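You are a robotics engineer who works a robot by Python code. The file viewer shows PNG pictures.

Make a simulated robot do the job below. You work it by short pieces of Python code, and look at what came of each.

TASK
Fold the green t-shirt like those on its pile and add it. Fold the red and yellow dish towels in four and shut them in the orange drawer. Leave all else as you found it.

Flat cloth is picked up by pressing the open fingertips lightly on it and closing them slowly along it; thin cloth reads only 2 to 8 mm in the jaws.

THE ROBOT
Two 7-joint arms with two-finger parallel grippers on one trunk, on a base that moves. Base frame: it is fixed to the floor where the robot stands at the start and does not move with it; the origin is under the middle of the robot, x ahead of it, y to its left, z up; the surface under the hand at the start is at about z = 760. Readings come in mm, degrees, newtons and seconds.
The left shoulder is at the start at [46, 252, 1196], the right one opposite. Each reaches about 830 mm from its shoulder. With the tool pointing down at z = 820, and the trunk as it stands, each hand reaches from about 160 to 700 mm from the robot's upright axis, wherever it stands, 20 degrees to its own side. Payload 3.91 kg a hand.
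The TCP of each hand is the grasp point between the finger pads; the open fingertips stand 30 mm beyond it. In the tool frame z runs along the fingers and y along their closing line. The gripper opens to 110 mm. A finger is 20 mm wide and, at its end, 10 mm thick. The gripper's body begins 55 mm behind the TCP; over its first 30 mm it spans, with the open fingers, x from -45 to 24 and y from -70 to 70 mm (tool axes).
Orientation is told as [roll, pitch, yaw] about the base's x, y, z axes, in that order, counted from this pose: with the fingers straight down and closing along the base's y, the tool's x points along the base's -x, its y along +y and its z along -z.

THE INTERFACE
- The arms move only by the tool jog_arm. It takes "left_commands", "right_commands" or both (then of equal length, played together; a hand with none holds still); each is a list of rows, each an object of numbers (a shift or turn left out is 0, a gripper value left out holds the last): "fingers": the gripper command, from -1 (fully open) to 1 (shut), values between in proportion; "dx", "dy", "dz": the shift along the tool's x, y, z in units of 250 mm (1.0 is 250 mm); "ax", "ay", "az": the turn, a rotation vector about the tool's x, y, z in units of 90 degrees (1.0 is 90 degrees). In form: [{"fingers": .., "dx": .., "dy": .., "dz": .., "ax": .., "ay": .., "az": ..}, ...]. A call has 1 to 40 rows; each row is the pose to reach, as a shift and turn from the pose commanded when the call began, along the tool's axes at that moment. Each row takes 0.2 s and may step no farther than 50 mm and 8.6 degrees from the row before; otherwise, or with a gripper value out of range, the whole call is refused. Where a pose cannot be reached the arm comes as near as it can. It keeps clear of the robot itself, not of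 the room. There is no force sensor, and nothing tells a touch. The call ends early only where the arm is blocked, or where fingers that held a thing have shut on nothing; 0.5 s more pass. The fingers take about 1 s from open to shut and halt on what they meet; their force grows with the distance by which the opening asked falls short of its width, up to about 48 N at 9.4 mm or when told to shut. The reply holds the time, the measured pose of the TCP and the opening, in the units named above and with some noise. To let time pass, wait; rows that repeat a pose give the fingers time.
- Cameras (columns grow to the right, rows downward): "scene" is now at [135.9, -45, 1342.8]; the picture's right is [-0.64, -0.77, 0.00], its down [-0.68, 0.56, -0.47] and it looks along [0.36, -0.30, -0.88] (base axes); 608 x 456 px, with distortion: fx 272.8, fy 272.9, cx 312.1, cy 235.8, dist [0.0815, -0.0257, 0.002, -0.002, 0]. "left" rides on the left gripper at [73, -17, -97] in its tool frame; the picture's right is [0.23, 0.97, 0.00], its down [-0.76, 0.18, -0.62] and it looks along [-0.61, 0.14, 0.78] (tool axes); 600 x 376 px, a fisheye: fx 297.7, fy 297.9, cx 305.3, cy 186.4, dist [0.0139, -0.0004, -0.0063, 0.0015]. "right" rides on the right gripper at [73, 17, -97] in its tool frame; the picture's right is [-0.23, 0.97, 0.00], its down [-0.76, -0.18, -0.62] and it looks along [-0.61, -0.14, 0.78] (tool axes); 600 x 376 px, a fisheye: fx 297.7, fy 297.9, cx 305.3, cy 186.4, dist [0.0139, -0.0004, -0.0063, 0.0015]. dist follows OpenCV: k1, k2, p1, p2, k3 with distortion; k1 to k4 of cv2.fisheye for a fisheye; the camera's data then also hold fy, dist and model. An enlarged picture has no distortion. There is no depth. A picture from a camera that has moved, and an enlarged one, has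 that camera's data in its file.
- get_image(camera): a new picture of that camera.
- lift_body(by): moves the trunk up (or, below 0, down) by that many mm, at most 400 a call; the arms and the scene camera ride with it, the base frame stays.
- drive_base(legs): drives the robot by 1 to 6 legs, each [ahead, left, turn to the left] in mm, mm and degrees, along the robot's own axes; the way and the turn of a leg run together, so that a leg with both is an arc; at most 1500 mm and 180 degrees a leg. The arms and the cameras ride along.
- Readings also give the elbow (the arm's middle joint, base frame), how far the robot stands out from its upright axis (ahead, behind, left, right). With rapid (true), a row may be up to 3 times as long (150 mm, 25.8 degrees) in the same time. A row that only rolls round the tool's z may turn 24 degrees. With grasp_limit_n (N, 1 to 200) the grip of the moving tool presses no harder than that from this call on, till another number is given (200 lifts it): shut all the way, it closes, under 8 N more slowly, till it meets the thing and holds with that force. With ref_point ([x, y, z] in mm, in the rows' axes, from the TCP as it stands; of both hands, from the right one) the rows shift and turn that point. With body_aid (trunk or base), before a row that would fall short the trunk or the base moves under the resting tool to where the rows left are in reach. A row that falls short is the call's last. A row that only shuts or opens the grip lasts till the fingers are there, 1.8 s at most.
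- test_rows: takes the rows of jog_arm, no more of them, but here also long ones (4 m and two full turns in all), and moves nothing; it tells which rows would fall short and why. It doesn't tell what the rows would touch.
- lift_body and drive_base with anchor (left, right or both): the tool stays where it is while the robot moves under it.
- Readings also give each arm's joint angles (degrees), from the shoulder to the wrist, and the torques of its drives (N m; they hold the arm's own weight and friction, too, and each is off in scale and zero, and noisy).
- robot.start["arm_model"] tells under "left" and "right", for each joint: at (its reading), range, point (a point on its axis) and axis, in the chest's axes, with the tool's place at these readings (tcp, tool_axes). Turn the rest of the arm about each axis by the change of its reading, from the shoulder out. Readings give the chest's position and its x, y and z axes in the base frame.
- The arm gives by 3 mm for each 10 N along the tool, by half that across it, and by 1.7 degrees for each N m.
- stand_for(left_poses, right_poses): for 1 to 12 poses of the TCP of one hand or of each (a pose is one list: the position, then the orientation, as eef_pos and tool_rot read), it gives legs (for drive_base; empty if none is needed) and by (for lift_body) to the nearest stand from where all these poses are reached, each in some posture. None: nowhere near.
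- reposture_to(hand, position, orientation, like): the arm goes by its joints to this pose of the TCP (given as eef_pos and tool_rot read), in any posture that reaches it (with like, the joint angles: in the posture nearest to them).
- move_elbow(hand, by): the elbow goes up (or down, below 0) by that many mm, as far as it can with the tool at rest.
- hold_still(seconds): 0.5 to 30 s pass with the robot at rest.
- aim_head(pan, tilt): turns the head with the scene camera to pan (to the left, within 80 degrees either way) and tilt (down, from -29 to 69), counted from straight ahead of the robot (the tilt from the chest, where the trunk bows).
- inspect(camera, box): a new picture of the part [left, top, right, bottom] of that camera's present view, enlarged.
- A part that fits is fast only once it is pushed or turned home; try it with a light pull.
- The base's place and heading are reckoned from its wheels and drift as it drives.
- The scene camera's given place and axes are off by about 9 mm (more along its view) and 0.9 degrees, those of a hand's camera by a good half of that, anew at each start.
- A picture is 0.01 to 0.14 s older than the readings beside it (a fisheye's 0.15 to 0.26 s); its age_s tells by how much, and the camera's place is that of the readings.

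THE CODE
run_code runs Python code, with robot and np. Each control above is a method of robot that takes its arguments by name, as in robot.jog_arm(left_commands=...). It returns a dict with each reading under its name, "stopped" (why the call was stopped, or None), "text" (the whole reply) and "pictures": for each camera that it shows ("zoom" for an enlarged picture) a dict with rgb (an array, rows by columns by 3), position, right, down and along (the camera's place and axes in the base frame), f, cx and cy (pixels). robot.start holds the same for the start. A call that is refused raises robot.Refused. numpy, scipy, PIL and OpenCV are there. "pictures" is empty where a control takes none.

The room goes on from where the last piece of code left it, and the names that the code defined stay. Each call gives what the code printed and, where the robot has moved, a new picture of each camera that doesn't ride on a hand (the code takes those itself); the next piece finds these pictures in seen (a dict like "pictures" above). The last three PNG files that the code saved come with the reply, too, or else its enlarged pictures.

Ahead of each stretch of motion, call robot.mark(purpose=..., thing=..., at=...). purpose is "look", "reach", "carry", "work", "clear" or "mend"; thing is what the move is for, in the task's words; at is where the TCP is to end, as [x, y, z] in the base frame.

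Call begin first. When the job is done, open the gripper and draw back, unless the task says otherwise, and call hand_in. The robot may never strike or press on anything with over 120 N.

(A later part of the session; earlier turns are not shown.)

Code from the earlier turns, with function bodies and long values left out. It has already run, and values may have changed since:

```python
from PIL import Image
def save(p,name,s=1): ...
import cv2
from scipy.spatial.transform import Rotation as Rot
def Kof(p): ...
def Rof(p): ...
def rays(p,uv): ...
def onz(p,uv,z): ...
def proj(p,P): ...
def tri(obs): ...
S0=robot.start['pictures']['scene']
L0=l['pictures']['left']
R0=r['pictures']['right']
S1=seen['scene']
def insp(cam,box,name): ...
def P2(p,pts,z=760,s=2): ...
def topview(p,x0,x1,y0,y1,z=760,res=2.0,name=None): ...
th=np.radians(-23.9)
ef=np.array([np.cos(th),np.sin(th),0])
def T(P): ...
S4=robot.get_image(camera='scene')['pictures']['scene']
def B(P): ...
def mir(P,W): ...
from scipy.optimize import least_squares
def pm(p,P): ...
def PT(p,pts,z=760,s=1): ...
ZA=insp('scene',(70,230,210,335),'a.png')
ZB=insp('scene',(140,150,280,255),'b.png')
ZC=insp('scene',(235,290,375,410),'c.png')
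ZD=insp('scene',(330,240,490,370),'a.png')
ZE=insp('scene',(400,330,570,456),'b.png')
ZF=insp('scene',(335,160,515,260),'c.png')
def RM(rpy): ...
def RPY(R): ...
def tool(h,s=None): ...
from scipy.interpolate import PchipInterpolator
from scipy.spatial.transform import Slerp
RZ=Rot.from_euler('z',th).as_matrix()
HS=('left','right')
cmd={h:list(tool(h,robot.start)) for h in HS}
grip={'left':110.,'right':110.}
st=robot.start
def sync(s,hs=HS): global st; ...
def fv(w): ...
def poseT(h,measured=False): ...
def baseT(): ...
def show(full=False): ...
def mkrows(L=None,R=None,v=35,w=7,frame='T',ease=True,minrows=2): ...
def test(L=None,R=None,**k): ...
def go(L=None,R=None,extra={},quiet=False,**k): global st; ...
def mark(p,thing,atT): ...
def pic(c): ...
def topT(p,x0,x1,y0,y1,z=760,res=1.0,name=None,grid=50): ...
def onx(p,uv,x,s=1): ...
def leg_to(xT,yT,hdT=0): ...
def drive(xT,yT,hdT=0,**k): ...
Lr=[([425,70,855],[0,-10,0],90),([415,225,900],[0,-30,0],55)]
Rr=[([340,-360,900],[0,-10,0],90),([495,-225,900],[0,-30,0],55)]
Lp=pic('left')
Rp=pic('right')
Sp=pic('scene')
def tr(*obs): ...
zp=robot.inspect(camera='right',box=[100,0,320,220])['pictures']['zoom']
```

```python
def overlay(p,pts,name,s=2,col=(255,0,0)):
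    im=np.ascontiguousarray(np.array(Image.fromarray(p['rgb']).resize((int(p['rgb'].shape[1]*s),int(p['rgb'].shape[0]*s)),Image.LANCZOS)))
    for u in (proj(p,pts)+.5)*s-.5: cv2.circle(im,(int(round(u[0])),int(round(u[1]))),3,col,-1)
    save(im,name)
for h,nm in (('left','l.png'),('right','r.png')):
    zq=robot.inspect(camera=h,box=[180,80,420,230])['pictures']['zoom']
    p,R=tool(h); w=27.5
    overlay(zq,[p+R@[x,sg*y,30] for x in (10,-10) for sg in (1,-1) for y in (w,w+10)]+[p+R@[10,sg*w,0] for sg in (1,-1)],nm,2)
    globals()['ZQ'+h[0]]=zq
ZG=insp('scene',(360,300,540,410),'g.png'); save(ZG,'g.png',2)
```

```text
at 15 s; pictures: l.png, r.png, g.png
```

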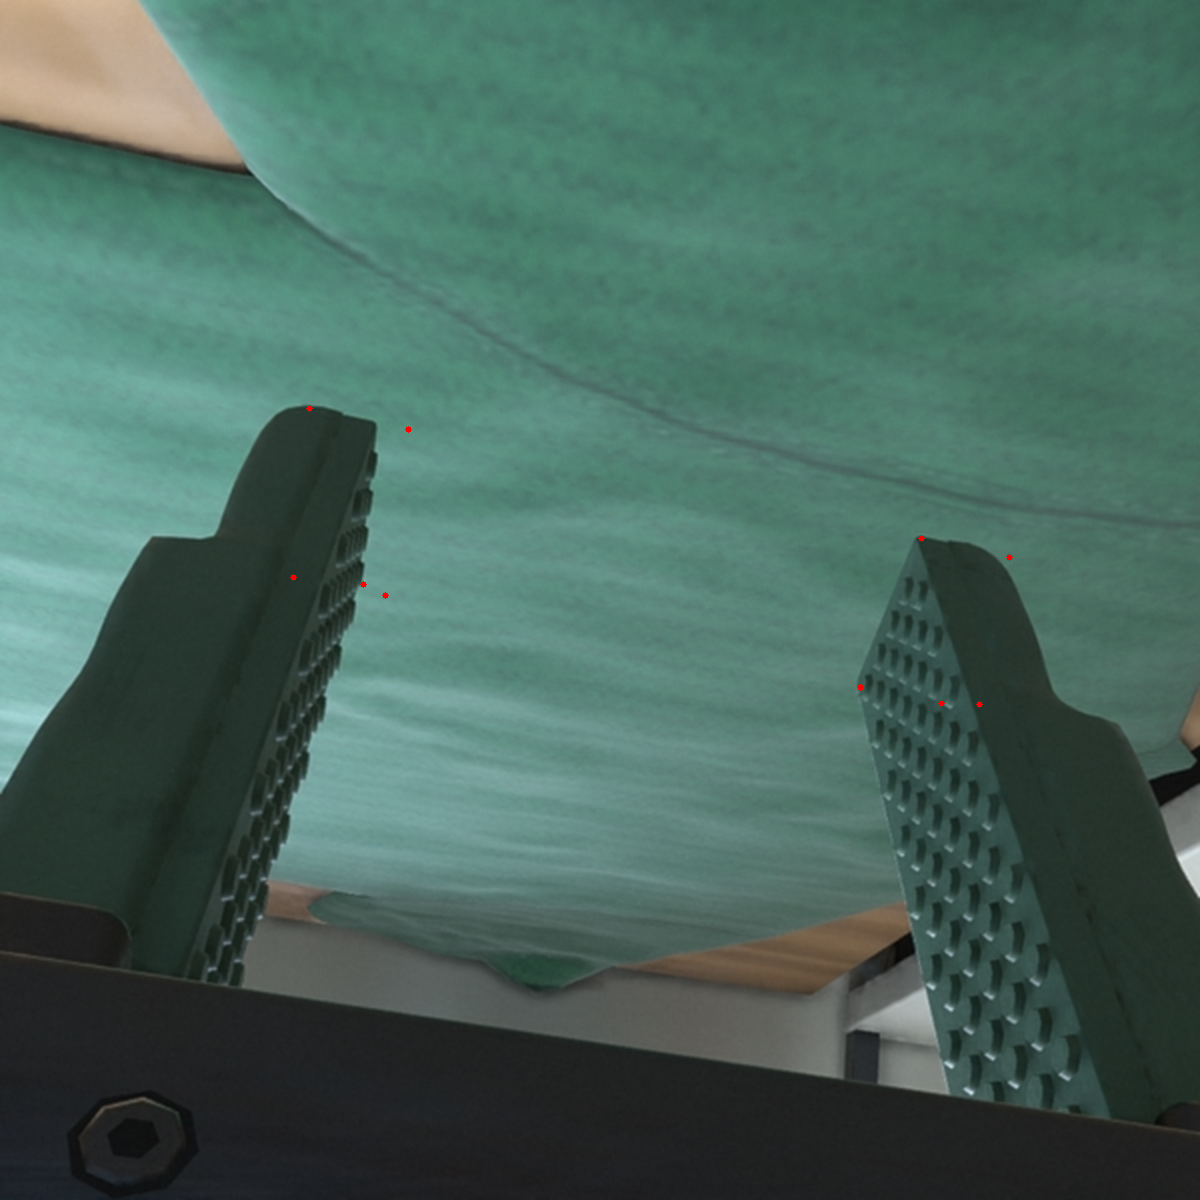

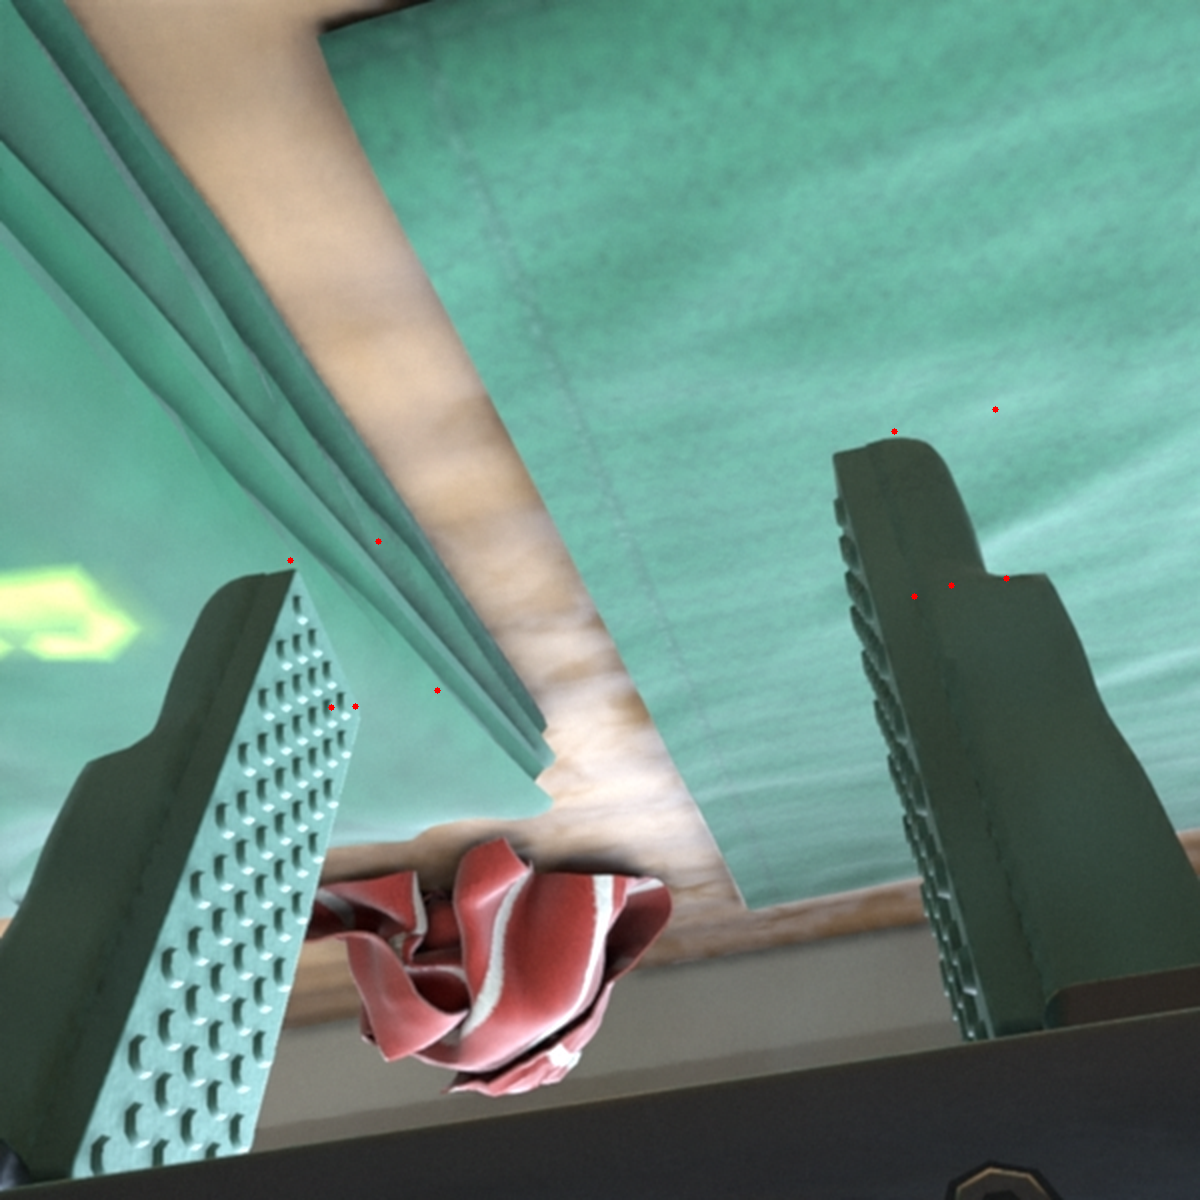

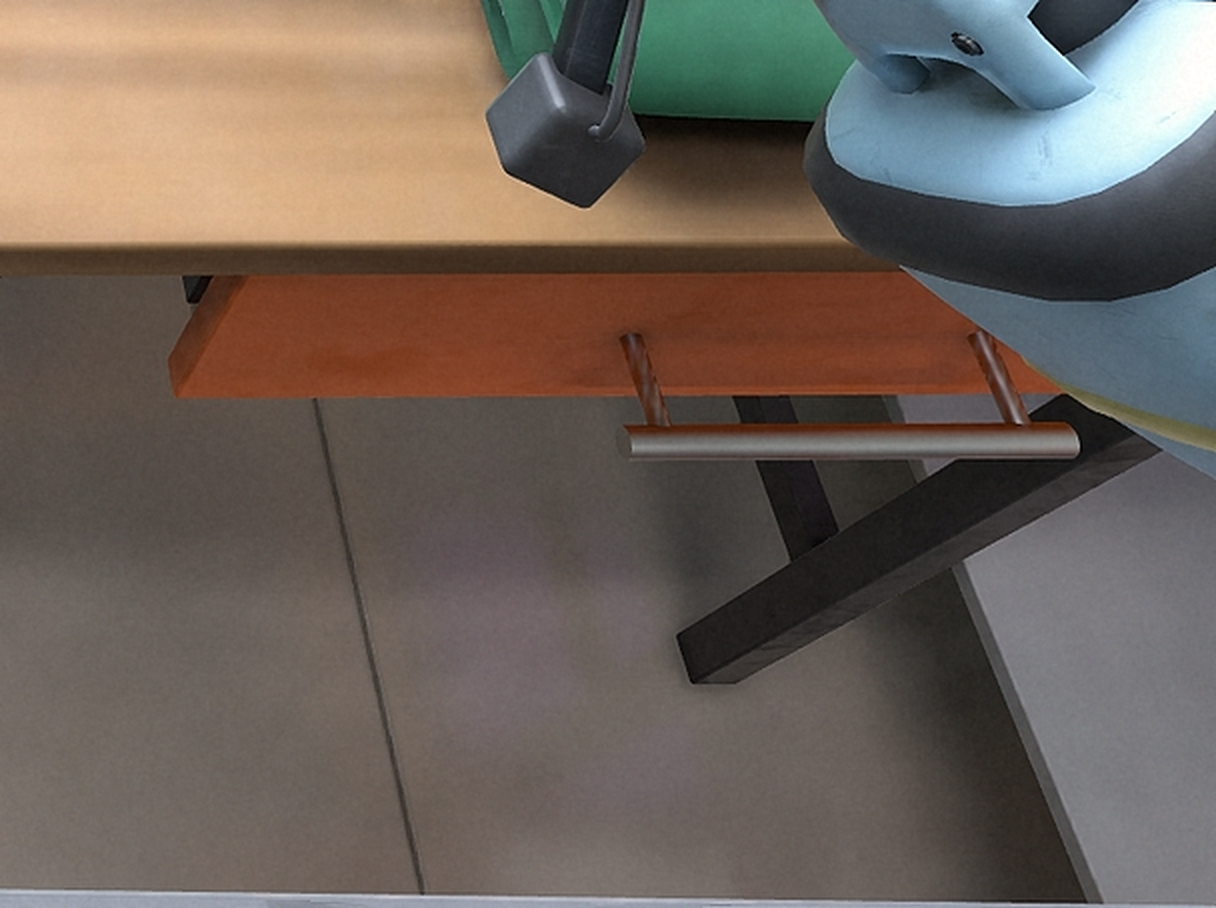

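```python
CAL={'scene':np.zeros(6),'left':np.zeros(6),'right':np.zeros(6)}
def corr(p,c,Rcam=None):
    # c: offset (mm) and rotation (deg) in the axes of the full camera
    Rc=Rof(p) if Rcam is None else Rcam
    q=dict(p); dR=Rot.from_rotvec(Rc.T@np.radians(c[3:])).as_matrix()
    q['position']=np.array(p['position'],float)+Rc.T@c[:3]
    for k in('right','down','along'): q[k]=dR@np.array(p[k],float)
    return q
print(np.abs(Rof(ZQl)-Rof(Lp)).max(),np.abs(Rof(ZA)-Rof(S4)).max())
def px(uv,s): return (np.array(uv,float)+.5)/s-.5
# (pic, camera, stand, full-camera axes, uv, scale)
V=dict(Lp=(Lp,'left',1,Lp,1.5),Rp=(Rp,'right',1,Rp,1.5),Sp=(Sp,'scene',1,Sp,2),ZG=(ZG,'scene',1,Sp,2),ZQl=(ZQl,'left',1,Lp,2),ZQr=(ZQr,'right',1,Rp,2),
       L0=(L0,'left',0,L0,1.5),R0=(R0,'right',0,R0,1.5),S1=(S1,'scene',0,S1,2),S0=(S0,'scene',0,S0,2),**{k:(globals()[k],'scene',0,S4,2) for k in('ZA','ZB','ZC','ZD','ZE','ZF')})
PTS={'low':(None,dict(Lp=(306,41),Sp=(515,604),ZA=(1035,602))),
 'arm':(2,dict(ZQl=(250,172),Sp=(505,571),ZA=(1057,490),S1=(430,611))),
 'sh':(2,dict(Lp=(657,205),ZA=(551,290))),
 'FL':(-1,dict(Lp=(834,118),ZA=(114,553),S1=(217,618))),
 'hem':(2,dict(ZQr=(318,37),Sp=(829,569),ZC=(846,185),S1=(707,688),S0=(473,407))),
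 'hemf':(2,dict(ZQr=(748,910),Sp=(765,336),ZF=(147,461),S0=(428,175))),
 'BL':(0,dict(Sp=(397,305),ZB=(604,261),ZQl=(810,995))),
 'BR':(0,dict(Sp=(985,304),ZF=(917,475))),
 'hL':(None,dict(ZC=(1000,758),L0=(155,80),R0=(770,229),ZG=(624,442))),
 'hR':(None,dict(ZE=(193,577),ZG=(1076,442))),
 'pL':(None,dict(ZC=(1056,645),L0=(119,133),ZG=(630,337))),
 'pR':(None,dict(ZE=(134,440),R0=(606,234),ZG=(979,336))),
 'dLL':(None,dict(L0=(361,205),ZG=(178,398))),
 'dLR':(None,dict(R0=(400,164),ZE=(570,634))),
 'foot':('floor',dict(ZG=(692,683),R0=(420,58))),
 'pile':(None,dict(Rp=(217,38),ZD=(200,648)))}
FIX=[]
for nm,(h,s_,w,lst) in {'ZQl':('left',st,28.8,[((10,1),(918,538)),((-10,1),(860,682)),((10,-1),(376,422))]),'ZQr':('right',st,28.8,[((10,-1),(296,569)),((-10,-1),(361,712)),((10,1),(833,454))]),
   'L0':('left',robot.start,56.3,[((10,-1),(292,157)),((10,1),(629,222)),((-10,1),(604,270))]),'R0':('right',robot.start,56.3,[((10,-1),(280,237)),((-10,-1),(300,278)),((10,1),(609,166))])}.items():
    p,R=tool(h,s_)
    for (x,sg),uv in lst: FIX.append((nm,p+R@[x,sg*w,30],uv,0.5))
p,R=tool('left',robot.start); FIX+=[('ZC',p+R@[10,60,29],(252,797),3),('ZC',p+R@[10,-60,29],(684,722),3)]
p,R=tool('right',robot.start); FIX+=[('ZE',p+R@[9,65,28],(630,718),3),('ZE',p+R@[-9,65,28],(570,632),3)]
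names=list(PTS); X0=[]
for n in names:
    o=[(V[k][0],px(uv,V[k][4])) for k,uv in PTS[n][1].items()]
    X0.append(onz(o[0][0],[o[0][1]],760)[0] if isinstance(PTS[n][0],int) else tri(o)[0])
def unpack(v): return dict(scene=v[0:6],left=v[6:12],right=v[12:18]),v[18:21],v[21],v[22:34].reshape(4,3),v[34:].reshape(-1,3)
def res(v,verbose=False):
    C,b0,h,arm,X=unpack(v); out=[]
    for k,sp,sr in(('scene',5.5,.55),('left',3.2,.35),('right',3.2,.35)): out+=list(C[k][:3]/sp)+list(C[k][3:]/sr)
    out+=list(b0/np.array([5,5,.5]))+[(h-760)/6]+list(arm.ravel()/2.2)
    cp={k:corr(x[0],C[x[1]],Rof(x[3])) for k,x in V.items()}
    def err(k,P,uv,sig,fix=False):
        q=cp[k]; P=np.array(P)
        if not fix:
            if V[k][2]==0: P=Rot.from_euler('z',b0[2],degrees=True).apply(P)+[b0[0],b0[1],0]
            if V[k][1]!='scene': P=P-arm[V[k][2]*2+(V[k][1]=='right')]
        d=rays(q,[px(uv,V[k][4])])[0]; u=P-q['position']; e=np.cross(d,u)
        if verbose: print(k,round(float(np.linalg.norm(e)),1),end='; ')
        return list(e/np.hypot(sig,np.linalg.norm(u)*(0.002 if V[k][1]=='scene' or fix else 0.006)))
    for n,P in zip(names,X):
        if verbose: print('\n',n,T(P),end=' ')
        for k,uv in PTS[n][1].items(): out+=err(k,P,uv,1.0)
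        z_=PTS[n][0]
        if isinstance(z_,int): out.append((P[2]-h-z_)/1.0)
        elif z_=='floor': out.append(P[2]/3)
    if verbose: print()
    for k,P,uv,sig in FIX: out+=err(k,P,uv,sig,True)
    return np.array(out)
v0=np.r_[np.zeros(21),760,np.zeros(12),np.array(X0).ravel()]
sol=least_squares(res,v0,loss='soft_l1'); C,b0,h_,arm,X=unpack(sol.x); res(sol.x,True)
with np.printoptions(precision=2): print('\n',C,b0,h_,arm)
```

```text
0.0 0.0

 low [536.9 496.6 765.2] Lp 0.4; Sp 0.5; ZA 0.5; 
 arm [580.4 516.3 765.6] ZQl 0.8; Sp 0.8; ZA 1.4; S1 1.8; 
 sh [614.2 745.6 765.5] Lp 0.5; ZA 0.4; 
 FL [477.6 797.2 762.6] Lp 0.9; ZA 1.2; S1 1.0; 
 hem [591.7 105.4 765.5] ZQr 0.9; Sp 1.0; ZC 1.9; S1 2.5; S0 0.5; 
 hemf [1083.6  113.7  765.7] ZQr 4.6; Sp 0.6; ZF 2.4; S0 1.8; 
 BL [1168.3  815.7  763.5] Sp 0.6; ZB 0.9; ZQl 2.3; 
 BR [1187.8 -316.9  763.7] Sp 2.2; ZF 2.1; 
 hL [459.3  24.2 673.4] ZC 1.0; L0 1.1; R0 1.9; ZG 1.2; 
 hR [ 462.7 -135.5  674.1] ZE 0.2; ZG 0.2; 
 pL [498.   11.4 674.9] ZC 0.8; L0 1.2; ZG 0.3; 
 pR [ 501.6 -119.   671.5] ZE 0.3; R0 0.3; ZG 0.1; 
 dLL [492.5 166.3 617.9] L0 0.1; ZG 0.1; 
 dLR [ 507.  -277.9  604.6] R0 0.0; ZE 0.0; 
 foot [ 532.5 -296.2   -0.4] ZG 1.4; R0 4.7; 
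 pile [536.9  57.1 783.7] Rp 0.5; ZD 0.6; 
ZQl 1.1; ZQl 0.8; ZQl 0.5; ZQr 0.4; ZQr 0.5; ZQr 0.5; L0 0.7; L0 1.5; L0 0.6; R0 1.0; R0 0.5; R0 0.9; ZC 1.1; ZC 2.0; ZE 1.7; ZE 2.0; 
 {'scene': array([ -1.97,  -4.43, -19.6 ,   0.37,  -0.48,  -0.66]), 'left': array([ 1.75, -0.43,  2.15, -0.21, -0.35,  0.27]), 'right': array([ 6.7 , -1.52,  0.66,  0.44,  0.16, -0.03])} [ 0.43 -1.51 -0.09] 763.5506211208798 [[-0.07 -0.65  0.22]
 [-0.65  0.39 -0.71]
 [ 2.15 -0.25  1.11]
 [ 0.45  1.34 -1.1 ]]
at 15 s; pictures: none, as the robot has not moved
```

```python
CAL={k:np.array(x) for k,x in C.items()}; H=763.5
th=np.radians(-22.7); ef=np.array([np.cos(th),np.sin(th),0]); el=np.array([-np.sin(th),np.cos(th),0]); RZ=Rot.from_euler('z',th).as_matrix()
def pic(c): return corr(robot.get_image(camera=c)['pictures'][c],CAL[c])
def zoom(c,box,name=None,s=2):
    q=corr(robot.inspect(camera=c,box=[int(x) for x in box])['pictures']['zoom'],CAL[c])
    if name: save(q,name,s)
    return q
cs=lambda p:corr(p,CAL['scene'])
for n,P in zip(names,X): print(n,T(P))
print('ZA neck,shoulder,sleeve edge,tip',PT(cs(ZA),[(663,66),(551,290),(476,640),(511,755),(1130,785)],H+2,s=2))
print('ZB necks,shoulder,tip,low,armpit',PT(cs(ZB),[(85,752),(325,518),(575,394),(875,258),(1094,372),(1033,411)],H+2,s=2))
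print('pile',PT(cs(ZD),[(200,648),(1020,815)],787,2),PT(cs(ZD),[(875,135),(258,52),(394,42),(712,83)],778,2),PT(cs(ZD),[(170,642),(950,830)],768,2))
print('collar',tr((cs(Sp),(850,406),2),(cs(ZD),(394,42),2)),tr((cs(Sp),(942,404),2),(cs(ZD),(712,83),2)))
print('sill L',tr((cs(Sp),(377,260),2),(cs(ZB),(524,97),2)),'shelf',tr((cs(Sp),(236,153),2),(cs(S1),(366,283),2)),'white',tr((cs(Sp),(287,488),2),(cs(ZA),(524,72),2)))
topT(cs(S4),420,1220,-360,850,H+2,res=1.0,name='t.png'); show(True)
```

```text
low [547.2 485.2 765.2]
arm [591.1 504.  765.6]
sh [629.7 732.5 765.5]
FL [494.2 787.1 762.6]
hem [593.8  92.9 765.5]
hemf [1085.8   91.   765.7]
BL [1185.2  791.   763.5]
BR [1180.9 -341.7  763.7]
hL [459.7  14.6 673.4]
hR [ 459.8 -145.2  674.1]
pL [498.1   1.  674.9]
pR [ 499.  -129.5  671.5]
dLL [495.9 156.  617.9]
dLR [ 501.1 -288.4  604.6]
foot [ 526.1 -307.3   -0.4]
pile [537.9  45.8 783.7]
ZA neck,shoulder,sleeve edge,tip [[751.8 775.4 765.5]
 [632.2 730.  765.5]
 [494.2 644.4 765.5]
 [460.9 603.8 765.5]
 [495.2 417.8 765.5]]
ZB necks,shoulder,tip,low,armpit [[ 753.3  778.4  765.5]
 [ 927.2  784.1  765.5]
 [1054.6  728.1  765.5]
 [1222.3  642.2  765.5]
 [1136.7  483.   765.5]
 [1094.1  499.2  765.5]]
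pile [[ 536.2   43.9  787. ]
 [ 538.9 -219.8  787. ]] [[ 869.  -220.1  778. ]
 [ 859.4   56.8  778. ]
 [ 881.9   -5.4  778. ]
 [ 887.7 -150.9  778. ]] [[ 548.    54.3  768. ]
 [ 540.  -204.9  768. ]]
collar (array([879.7,  -5.3, 779.8]), [0.0, 0.0]) (array([ 887.5, -150.8,  776.8]), [1.1, 1.1])
sill L (array([1143. ,  777.4,  878.6]), [0.6, 0.6]) shelf (array([ 963.9,  809.3, 1108.4]), [2.1, 2.1]) white (array([726.8, 818.7, 771.5]), [2.2, 2.2])
l T [497.5 574.6 899.6] [ -0.2 -30.   -1.1] err [0. 0. 0.] w 55.0 elb [ 296.9  865.6 1066.1]
   q [69.3, 56.4, -72.8, 134.2, 33.3, -83.9, 74.8] tau [11.0, 3.7, 8.76, 3.75, -0.46, 0.14, 0.09]
r T [568.4 123.4 900.4] [ -0.1 -29.9  -1.1] err [0. 0. 0.] w 55.0 elb [269.  -83.7 963. ]
   q [48.8, 36.7, -37.7, 118.7, 27.4, -92.8, 45.9] tau [12.29, 3.39, 5.8, 5.0, -0.57, 0.37, 0.11]
base (array([ 78.1, 360.3]), np.float64(-1.3000000000000007)) chest [ 105.3  357.7 1202.3] clock 13.5 stopped None
at 15 s; pictures: t.png
```

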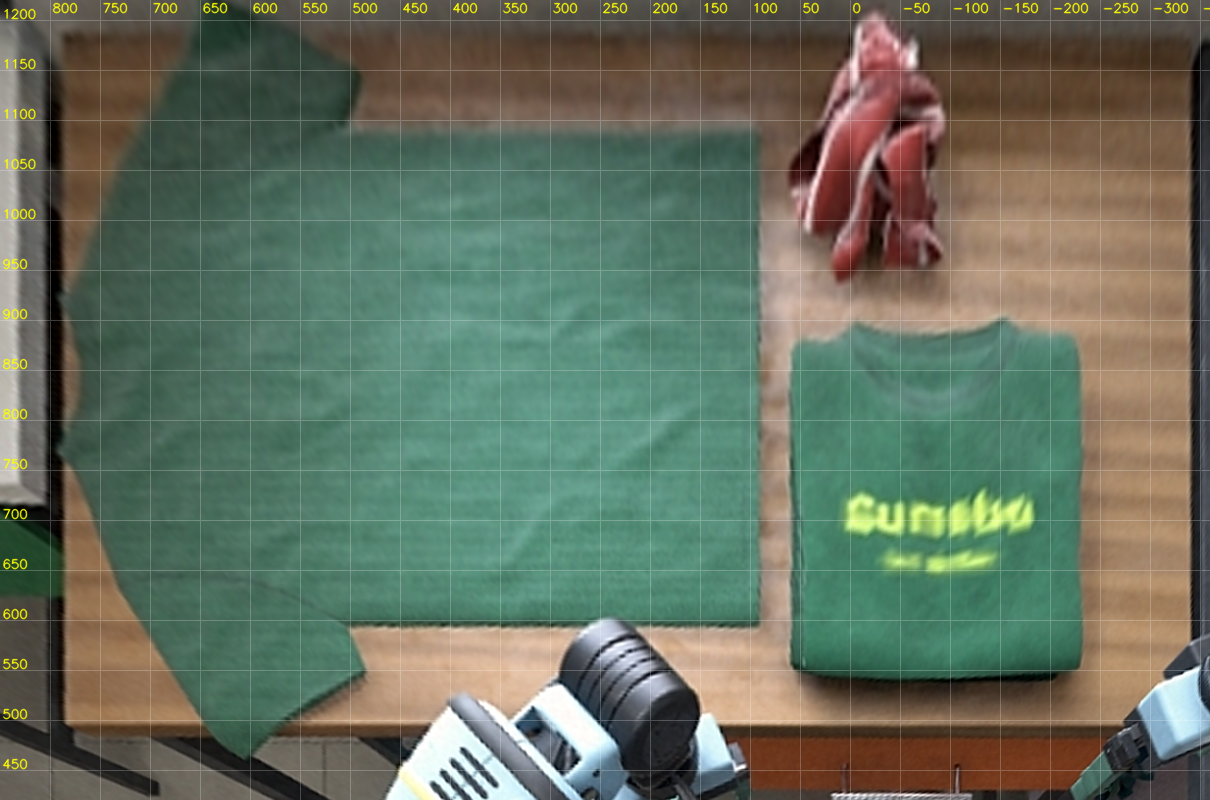

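```python
AM=robot.start['arm_model']
def fk(h,q):
    m=AM[h]; Rr=np.eye(3); t=np.zeros(3); ax=[];pt=[]
    for i in range(7):
        a_=np.array(m['axis'][i]);a_=a_/np.linalg.norm(a_);p_=np.array(m['point'][i])
        ax.append(Rr@a_);pt.append(Rr@p_+t)
        Ri=Rot.from_rotvec(a_*np.radians(q[i]-m['at'][i])).as_matrix()
        t=t+Rr@(p_-Ri@p_);Rr=Rr@Ri
    return Rr@np.array(m['tcp'])+t,Rr@np.array(m['tool_axes']).T,np.array(ax),np.array(pt)
def chest(s=None):
    s=s or st; return np.array(s['chest position']),np.array(s['chest axes']).T
def force(h,s1,s0):
    p,R,ax,pt=fk(h,s1[h+'_joint angles']); J=np.cross(ax,(p-pt)/1000)
    dt=np.array(s1[h+'_joint torques'])-np.array(s0[h+'_joint torques'])
    wg=np.array([1,1,1,1.5,3,3,3.]); F=np.linalg.lstsq(J*wg[:,None],-dt*wg,rcond=None)[0]
    return T(chest(s1)[1]@F)
cp_,cR=chest()
for h in HS: print(cp_+cR@fk(h,st[h+'_joint angles'])[0]-tool(h)[0])
def tcp_for(c,rpy):
    # TCP that puts the lowest edge of the fingertips at c
    R=RM(rpy); e=[R@np.array([x,0,30.]) for x in (10,-10)]
    lo=min(e,key=lambda v:v[2]) if abs(e[0][2]-e[1][2])>1 else (e[0]+e[1])/2
    return np.array(c,float)-lo
oL=[0,-30,0]
pL=tcp_for([511,594,H+7],oL); pR=tcp_for([605,122,H+7],oL); print(pL,pR)
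mark('reach','the green t-shirt',pL)
s0=go([(pL,oL,44)],[(pR,oL,44)],v=25); show(True)
Lp=pic('left');Rp=pic('right'); save(Lp,'l.png',1.5);save(Rp,'r.png',1.5)
```

```text
[ 0.3  0.1 -0.4]
[ 0.2  0.3 -0. ]
[504.7 594.  801.5] [598.7 122.  801.5]
l T [504.  592.6 801.5] [  0.3 -30.   -0.1] err [-0.7 -1.4  0. ] w 44.0 elb [ 276.   861.2 1036.9]
r T [598.5 120.9 801.2] [ -0.2 -29.8  -0. ] err [-0.2 -1.1 -0.3] w 44.6 elb [257.5 -63.6 941.7]
base (array([ 78. , 359.6]), np.float64(-1.3000000000000007)) chest [ 104.6  355.5 1203. ] clock 16.2 stopped None
l T [504.  592.6 801.5] [  0.3 -30.   -0.1] err [-0.7 -1.4  0. ] w 44.0 elb [ 276.   861.2 1036.9]
   q [60.5, 55.2, -77.7, 121.9, 21.5, -70.9, 75.8] tau [10.63, 4.29, 8.93, 4.75, -0.42, 0.08, 0.1]
r T [598.5 120.9 801.2] [ -0.2 -29.8  -0. ] err [-0.2 -1.1 -0.3] w 44.6 elb [257.5 -63.6 941.7]
   q [44.9, 32.8, -41.3, 102.1, 21.3, -76.1, 41.5] tau [11.95, 3.22, 5.66, 6.19, -0.51, 0.45, 0.12]
base (array([ 78. , 359.6]), np.float64(-1.3000000000000007)) chest [ 104.6  355.5 1203. ] clock 16.2 stopped None
at 16 s; pictures: scene, l.png, r.png
```

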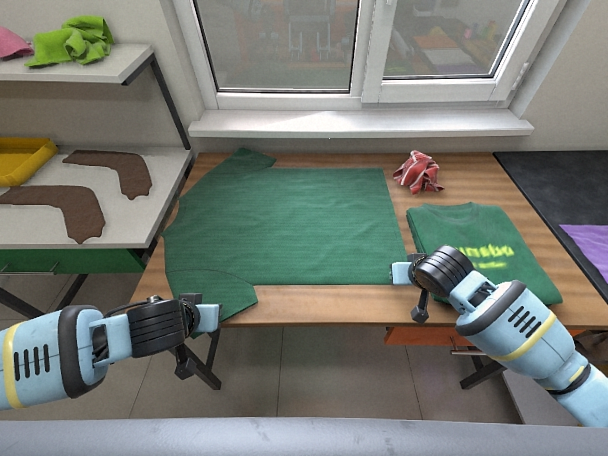

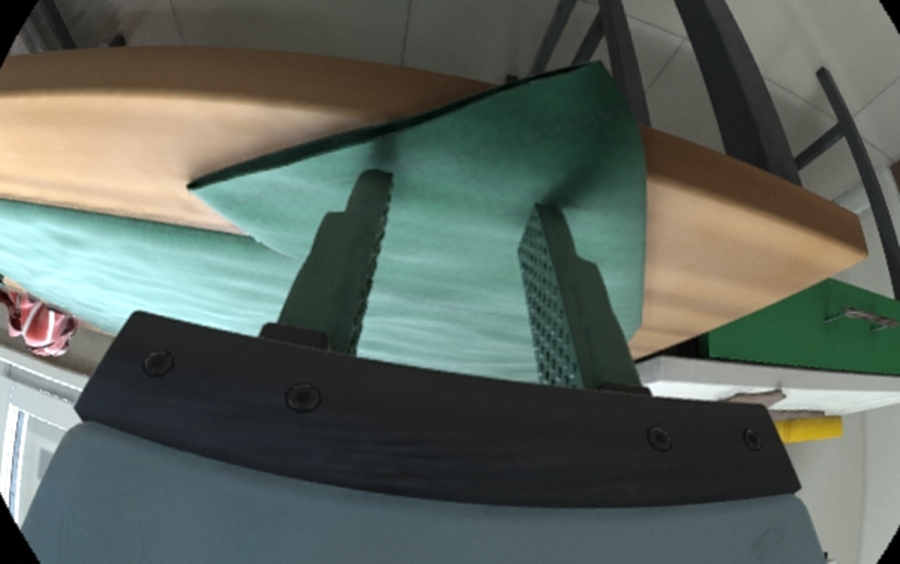

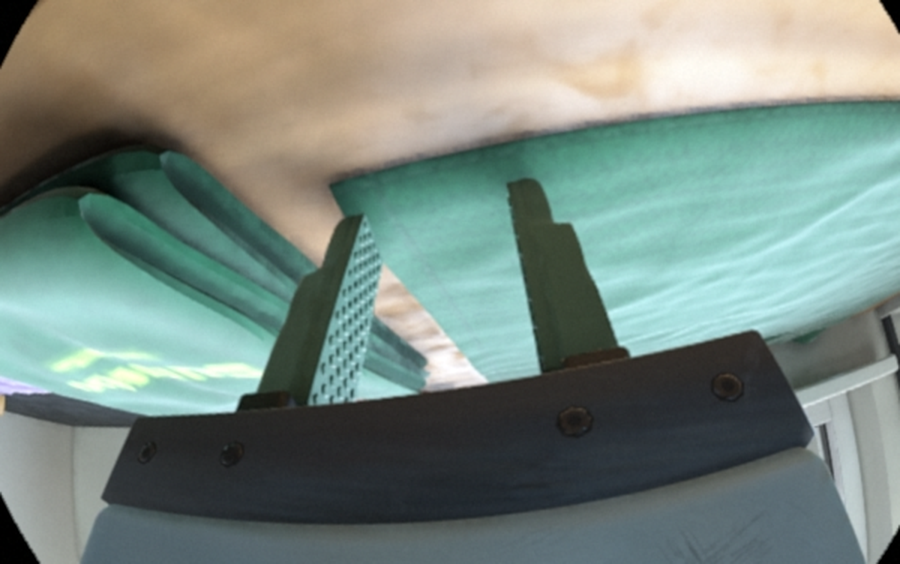

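```python
mark('work','the green t-shirt',pL-[0,0,7])
s1=go([(pL-[0,0,7],oL)],[(pR-[0,0,7],oL)],v=5,ease=False)
for h in HS: print(h,force(h,s1,s0))
Lp=zoom('left',(170,30,450,250),'l.png',1.3);Rp=zoom('right',(170,30,450,250),'r.png',1.3)
```

```text
l T [504.  592.7 796.2] [  0.3 -30.   -0.1] err [-0.7 -1.3  1.7] w 44.0 elb [ 275.6  860.  1035.1]
r T [598.1 120.4 794.3] [  0.3 -30.2  -0.2] err [-0.6 -1.6 -0.2] w 41.6 elb [253.9 -63.  940. ]
base (array([ 77.9, 359.7]), np.float64(-1.3000000000000007)) chest [ 104.3  355.4 1203. ] clock 17.4 stopped None
left [-0.9  0.1  4.1]
right [-1.1 -0.2  1.7]
at 17 s; pictures: scene, l.png, r.png
```

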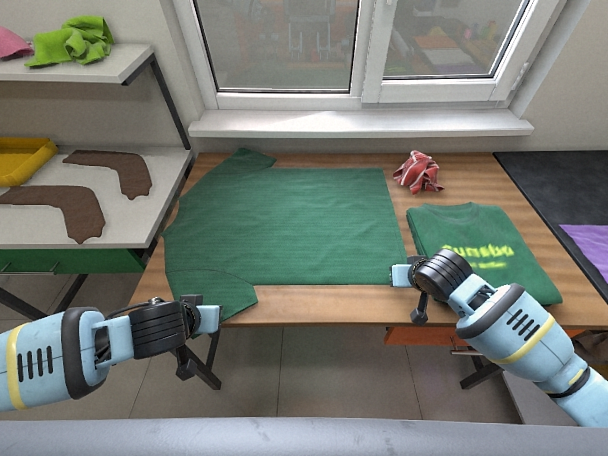

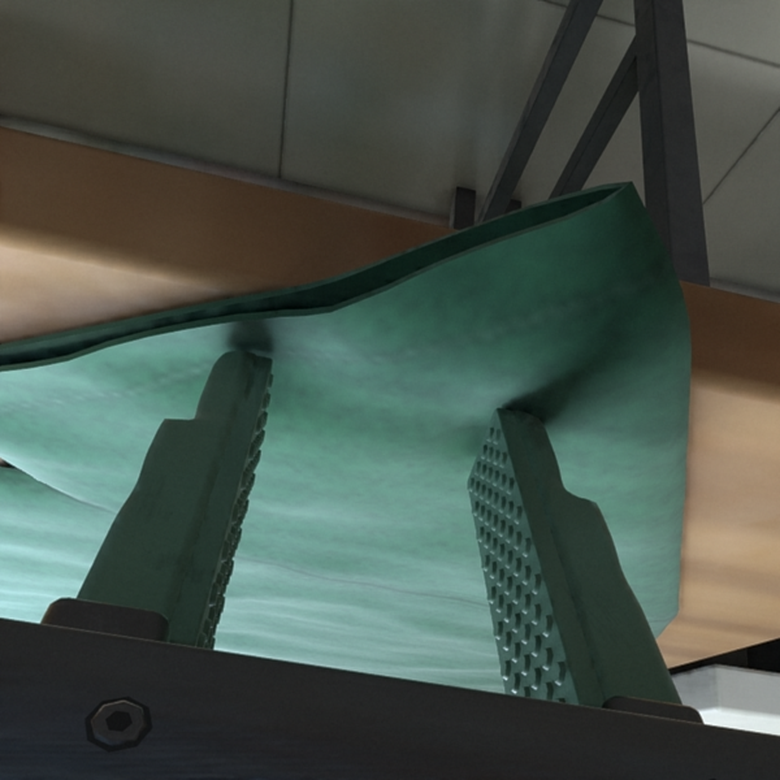

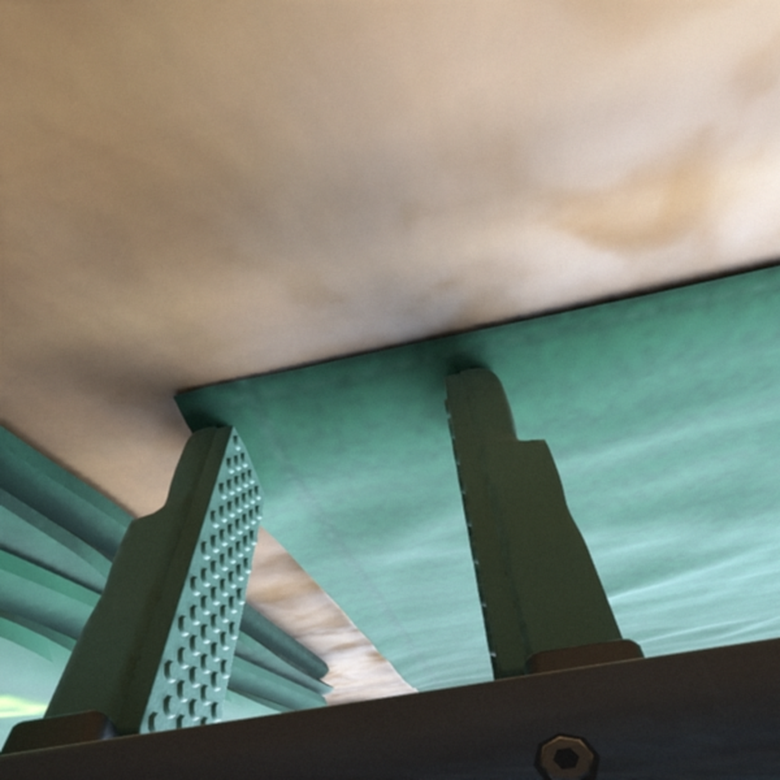

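```python
def close(hs=HS,step=5.5,shift={},pre={},extra={}):
    global st
    n=int(np.ceil(max(grip[h] for h in hs)/step)); out={}
    for h in hs:
        rows=[]; d0=B(pre.get(h,[0,0,0])); d1=B(shift.get(h,[0,0,0]))
        seq=([0] if pre else [])+[(i+1)/n for i in range(n)]+[1]
        for f in seq:
            d=(d0+d1*f)@cmd[h][1]
            rows.append(dict(dx=float(d[0]/250),dy=float(d[1]/250),dz=float(d[2]/250),fingers=fv(grip[h]*(1-f))))
        out[h+'_commands']=rows; cmd[h][0]=cmd[h][0]+d0+d1; grip[h]=0.
    st=robot.jog_arm(**out,**extra); show(); return st
s2=close(pre={'right':[0,0,-2.2]},shift={'right':[0,6,0]})
for h in HS: print(h,force(h,s2,s0))
Lp=zoom('left',(170,30,450,250),'l.png',1.3);Rp=zoom('right',(170,30,450,250),'r.png',1.3)
```

```text
l T [504.  591.9 796. ] [  0.1 -29.9  -0.1] err [-0.6 -2.1  1.5] w 3.2 elb [ 275.6  860.  1035.1]
r T [598.3 126.6 793.3] [ -0.  -30.3  -0.2] err [-0.4 -1.4  1. ] w 2.9 elb [256.6 -58.5 937.9]
base (array([ 78. , 359.6]), np.float64(-1.3000000000000007)) chest [ 104.3  355.3 1203. ] clock 39.5 stopped None
left [-0.  -0.4  3.6]
right [-0.5 -1.   3.5]
at 40 s; pictures: scene, l.png, r.png
```

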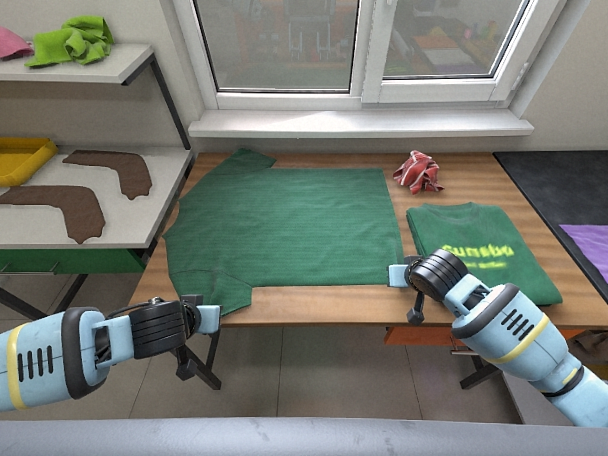

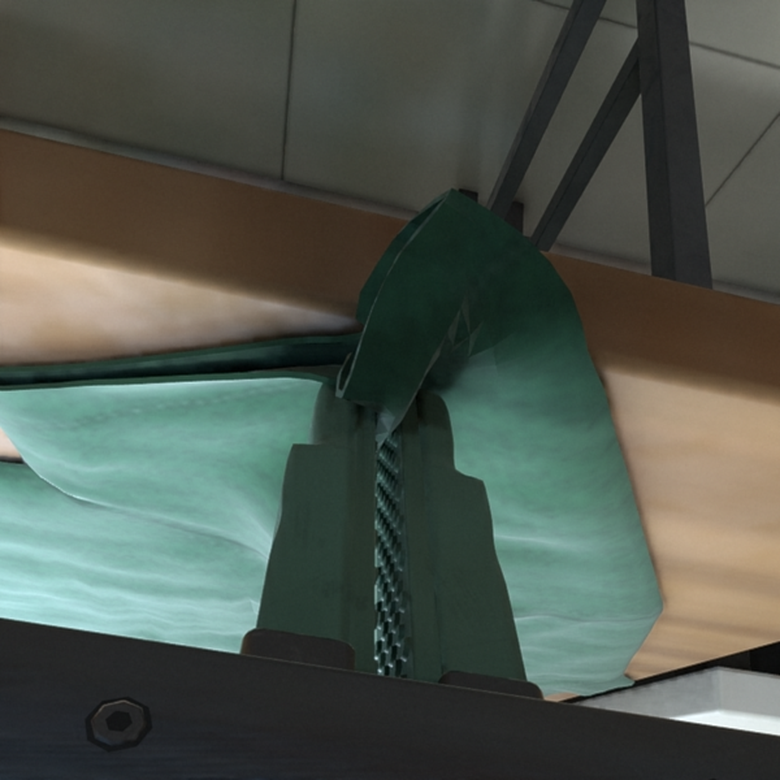

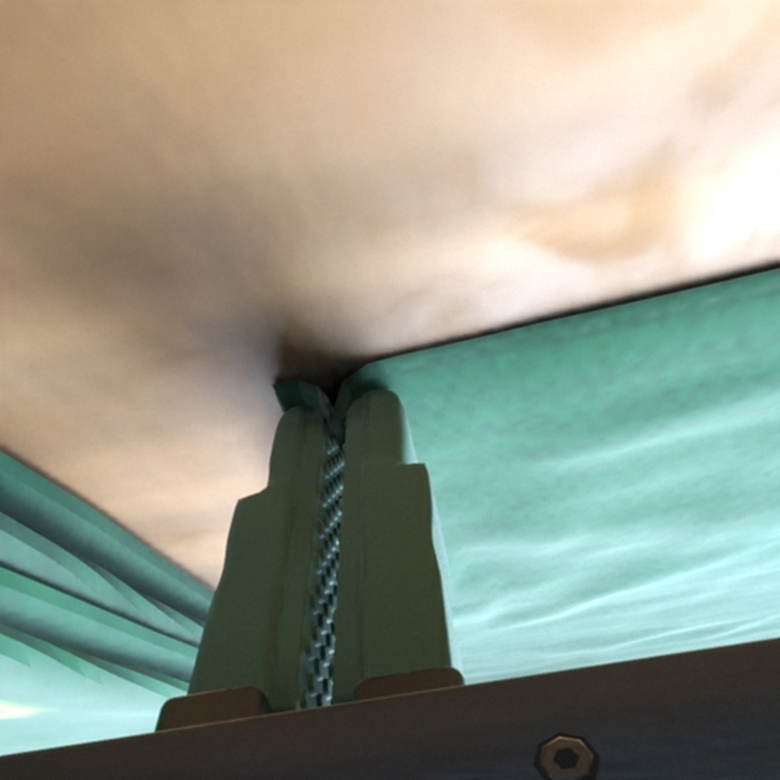

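```python
Lw=[([490,592,818],[0,-30,0]),([325,592,820],[0,-20,0])]
Rw=[([585,128,816],[0,-30,0]),([420,128,820],[0,-20,0])]
r_=test(Lw,Rw,v=22)
if 'every row' in r_['text']:
    mark('work','the green t-shirt',Lw[-1][0])
    go(Lw,Rw,v=22); show(True)
    Sp=pic('scene'); topT(Sp,300,1220,-100,850,H+2,name='t.png'); save(pic('left'),'l.png',1.5); save(pic('right'),'r.png',1.5)
```

```text
11 rows: left hand would fall short: row 10, 11 (row 10: joint 4 at its end (1 is at the shoulder); short by 22.0 mm and 1.0 degrees; the last pose is in reach with the trunk moved by 50.0 mm; with body_aid the robot looks for a place from which the rows are in reach)
at 40 s; pictures: scene
```

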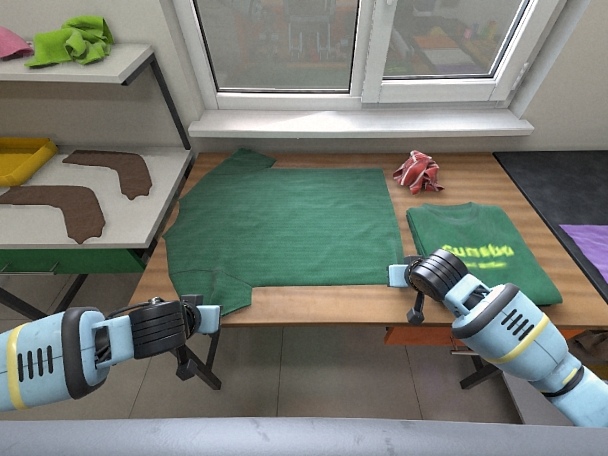

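```python
for pch,z_ in((0,815),(8,812),(15,810)):
    Lw=[([490,592,815],[0,-28,0]),([330,592,z_],[0,pch,0])]
    Rw=[([585,128,814],[0,-30,0]),([420,128,818],[0,-20,0])]
    r_=test(Lw,Rw,v=22)
    if 'every row' in r_['text']: break
if 'every row' in r_['text']:
    mark('work','the green t-shirt',Lw[-1][0])
    go(Lw,Rw,v=22); show(True)
    Sp=pic('scene'); topT(Sp,300,1220,-100,850,H+2,name='t.png'); save(pic('left'),'l.png',1.5); save(pic('right'),'r.png',1.5)
```

```text
11 rows: every row is in reach
l T [329.1 590.5 815.3] [ 0.2  0.  -0.1] err [-0.9 -1.5  0.3] w 3.2 elb [ 248.9  884.6 1053.2]
r T [419.4 126.1 818. ] [  0.2 -20.   -0. ] err [-0.6 -1.9  0. ] w 2.9 elb [ 168.9 -115.8  948.1]
base (array([ 78. , 359.6]), np.float64(-1.3000000000000007)) chest [ 104.8  355.5 1202.3] clock 42.1 stopped None
l T [329.1 590.5 815.3] [ 0.2  0.  -0.1] err [-0.9 -1.5  0.3] w 3.2 elb [ 248.9  884.6 1053.2]
   q [57.6, 61.9, -79.8, 139.9, 46.4, -85.1, 78.7] tau [7.23, 4.86, 6.2, 4.83, 0.02, 0.01, -0.04]
r T [419.4 126.1 818. ] [  0.2 -20.   -0. ] err [-0.6 -1.9  0. ] w 2.9 elb [ 168.9 -115.8  948.1]
   q [27.3, 44.3, -40.4, 133.4, 22.4, -91.5, 53.8] tau [6.72, 5.04, 4.69, 5.64, -0.38, 0.26, 0.1]
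base (array([ 78. , 359.6]), np.float64(-1.3000000000000007)) chest [ 104.8  355.5 1202.3] clock 42.1 stopped None
at 43 s; pictures: scene, t.png, l.png, r.png
```

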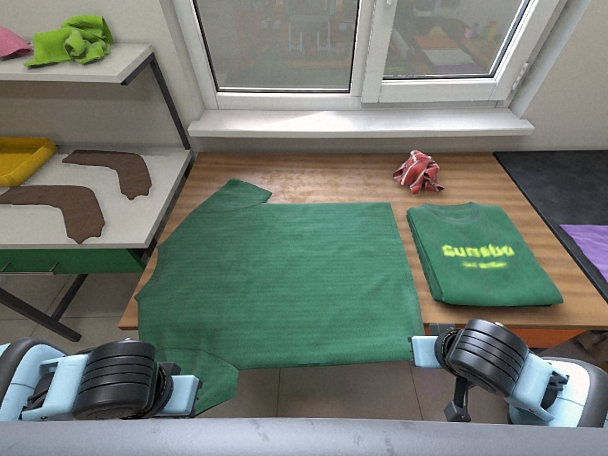

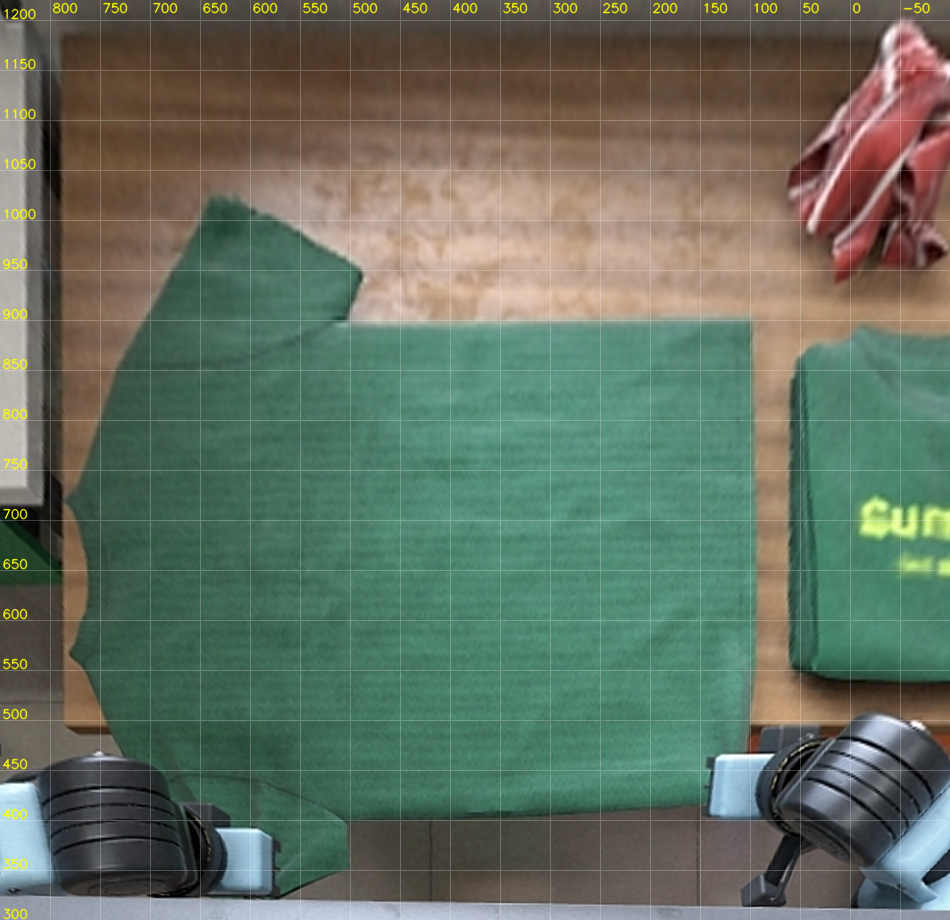

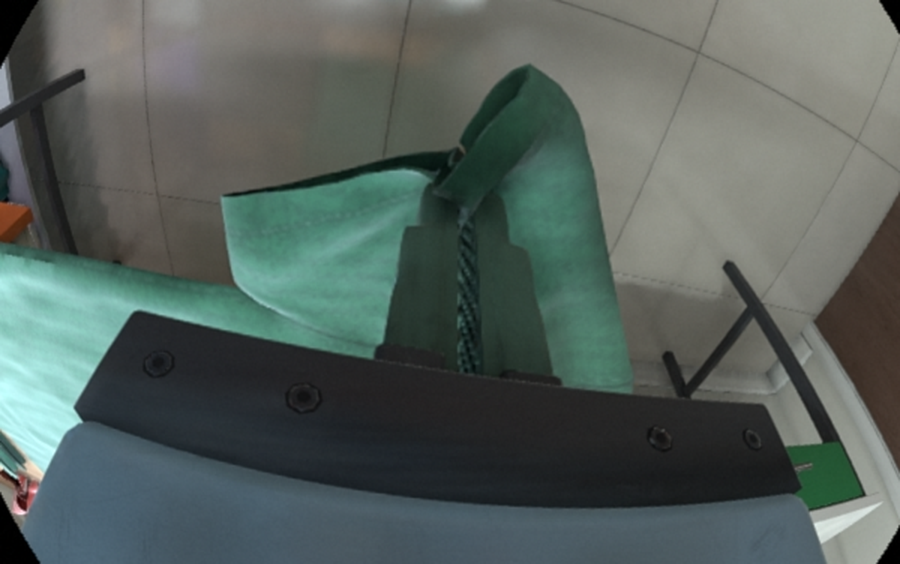

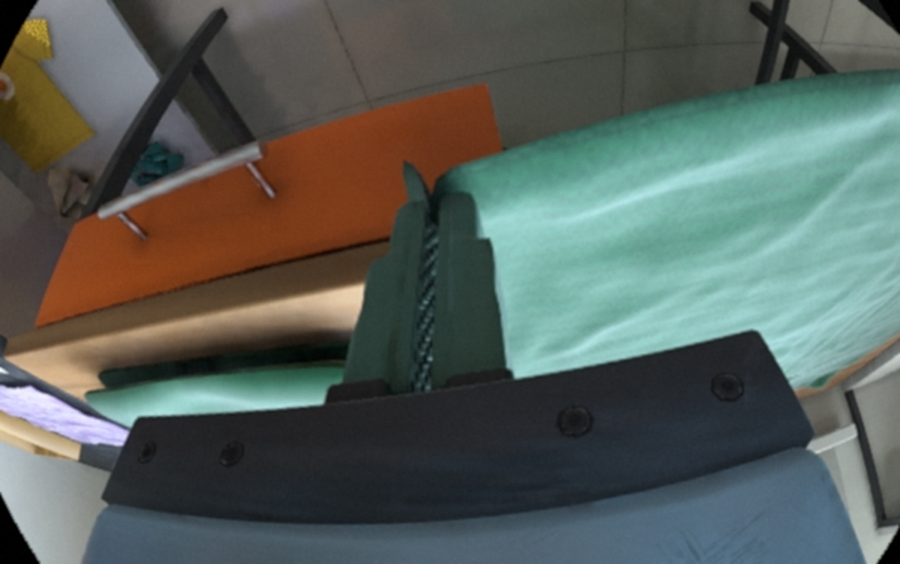

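```python
zy=zoom('right',(0,0,130,150),'y.png',1.3)
def edge_tcp(c,pitch,ex=-10,yaw=0):
    R=RM([0,pitch,yaw]); return np.array(c,float)-R@np.array([ex,0,30.])
def arc(xf,y,Lf,angs,pitches,hs=0.85,sgn=1,loss=16,z0=12):
    w=[]
    for a_,p_ in zip(angs,pitches):
        t=np.radians(a_); r=Lf-loss*a_/180
        w.append((edge_tcp([xf-sgn*r*np.cos(t),y,H+3+z0*a_/180+r*hs*np.sin(t)],p_,-10*sgn),[0,p_,0]))
    return w
angs=[30,60,90,115,135]
Lw=arc(513,592,177,angs,[6,10,14,20,24]); Rw=arc(517,128,85,angs,[-14,-3,10,20,27],hs=0.9)
for a_,b_ in zip(Lw,Rw): print(a_,b_)
test(Lw,Rw,v=28)
```

```text
(array([355.2, 592. , 873.5]), [0, 6, 0]) (array([428.7, 128. , 832.2]), [0, -14, 0])
(array([422.5, 592. , 928.1]), [0, 10, 0]) (array([465.6, 128. , 862. ]), [0, -3, 0])
(array([510.6, 592. , 947.7]), [0, 14, 0]) (array([512.4, 128. , 873.1]), [0, 10, 0])
(array([584.3, 592. , 934.3]), [0, 20, 0]) (array([549.5, 128. , 866.8]), [0, 20, 0])
(array([632.7, 592. , 906.1]), [0, 24, 0]) (array([573.3, 128. , 853.2]), [0, 27, 0])
15 rows: every row is in reach
at 43 s; pictures: scene, y.png
```

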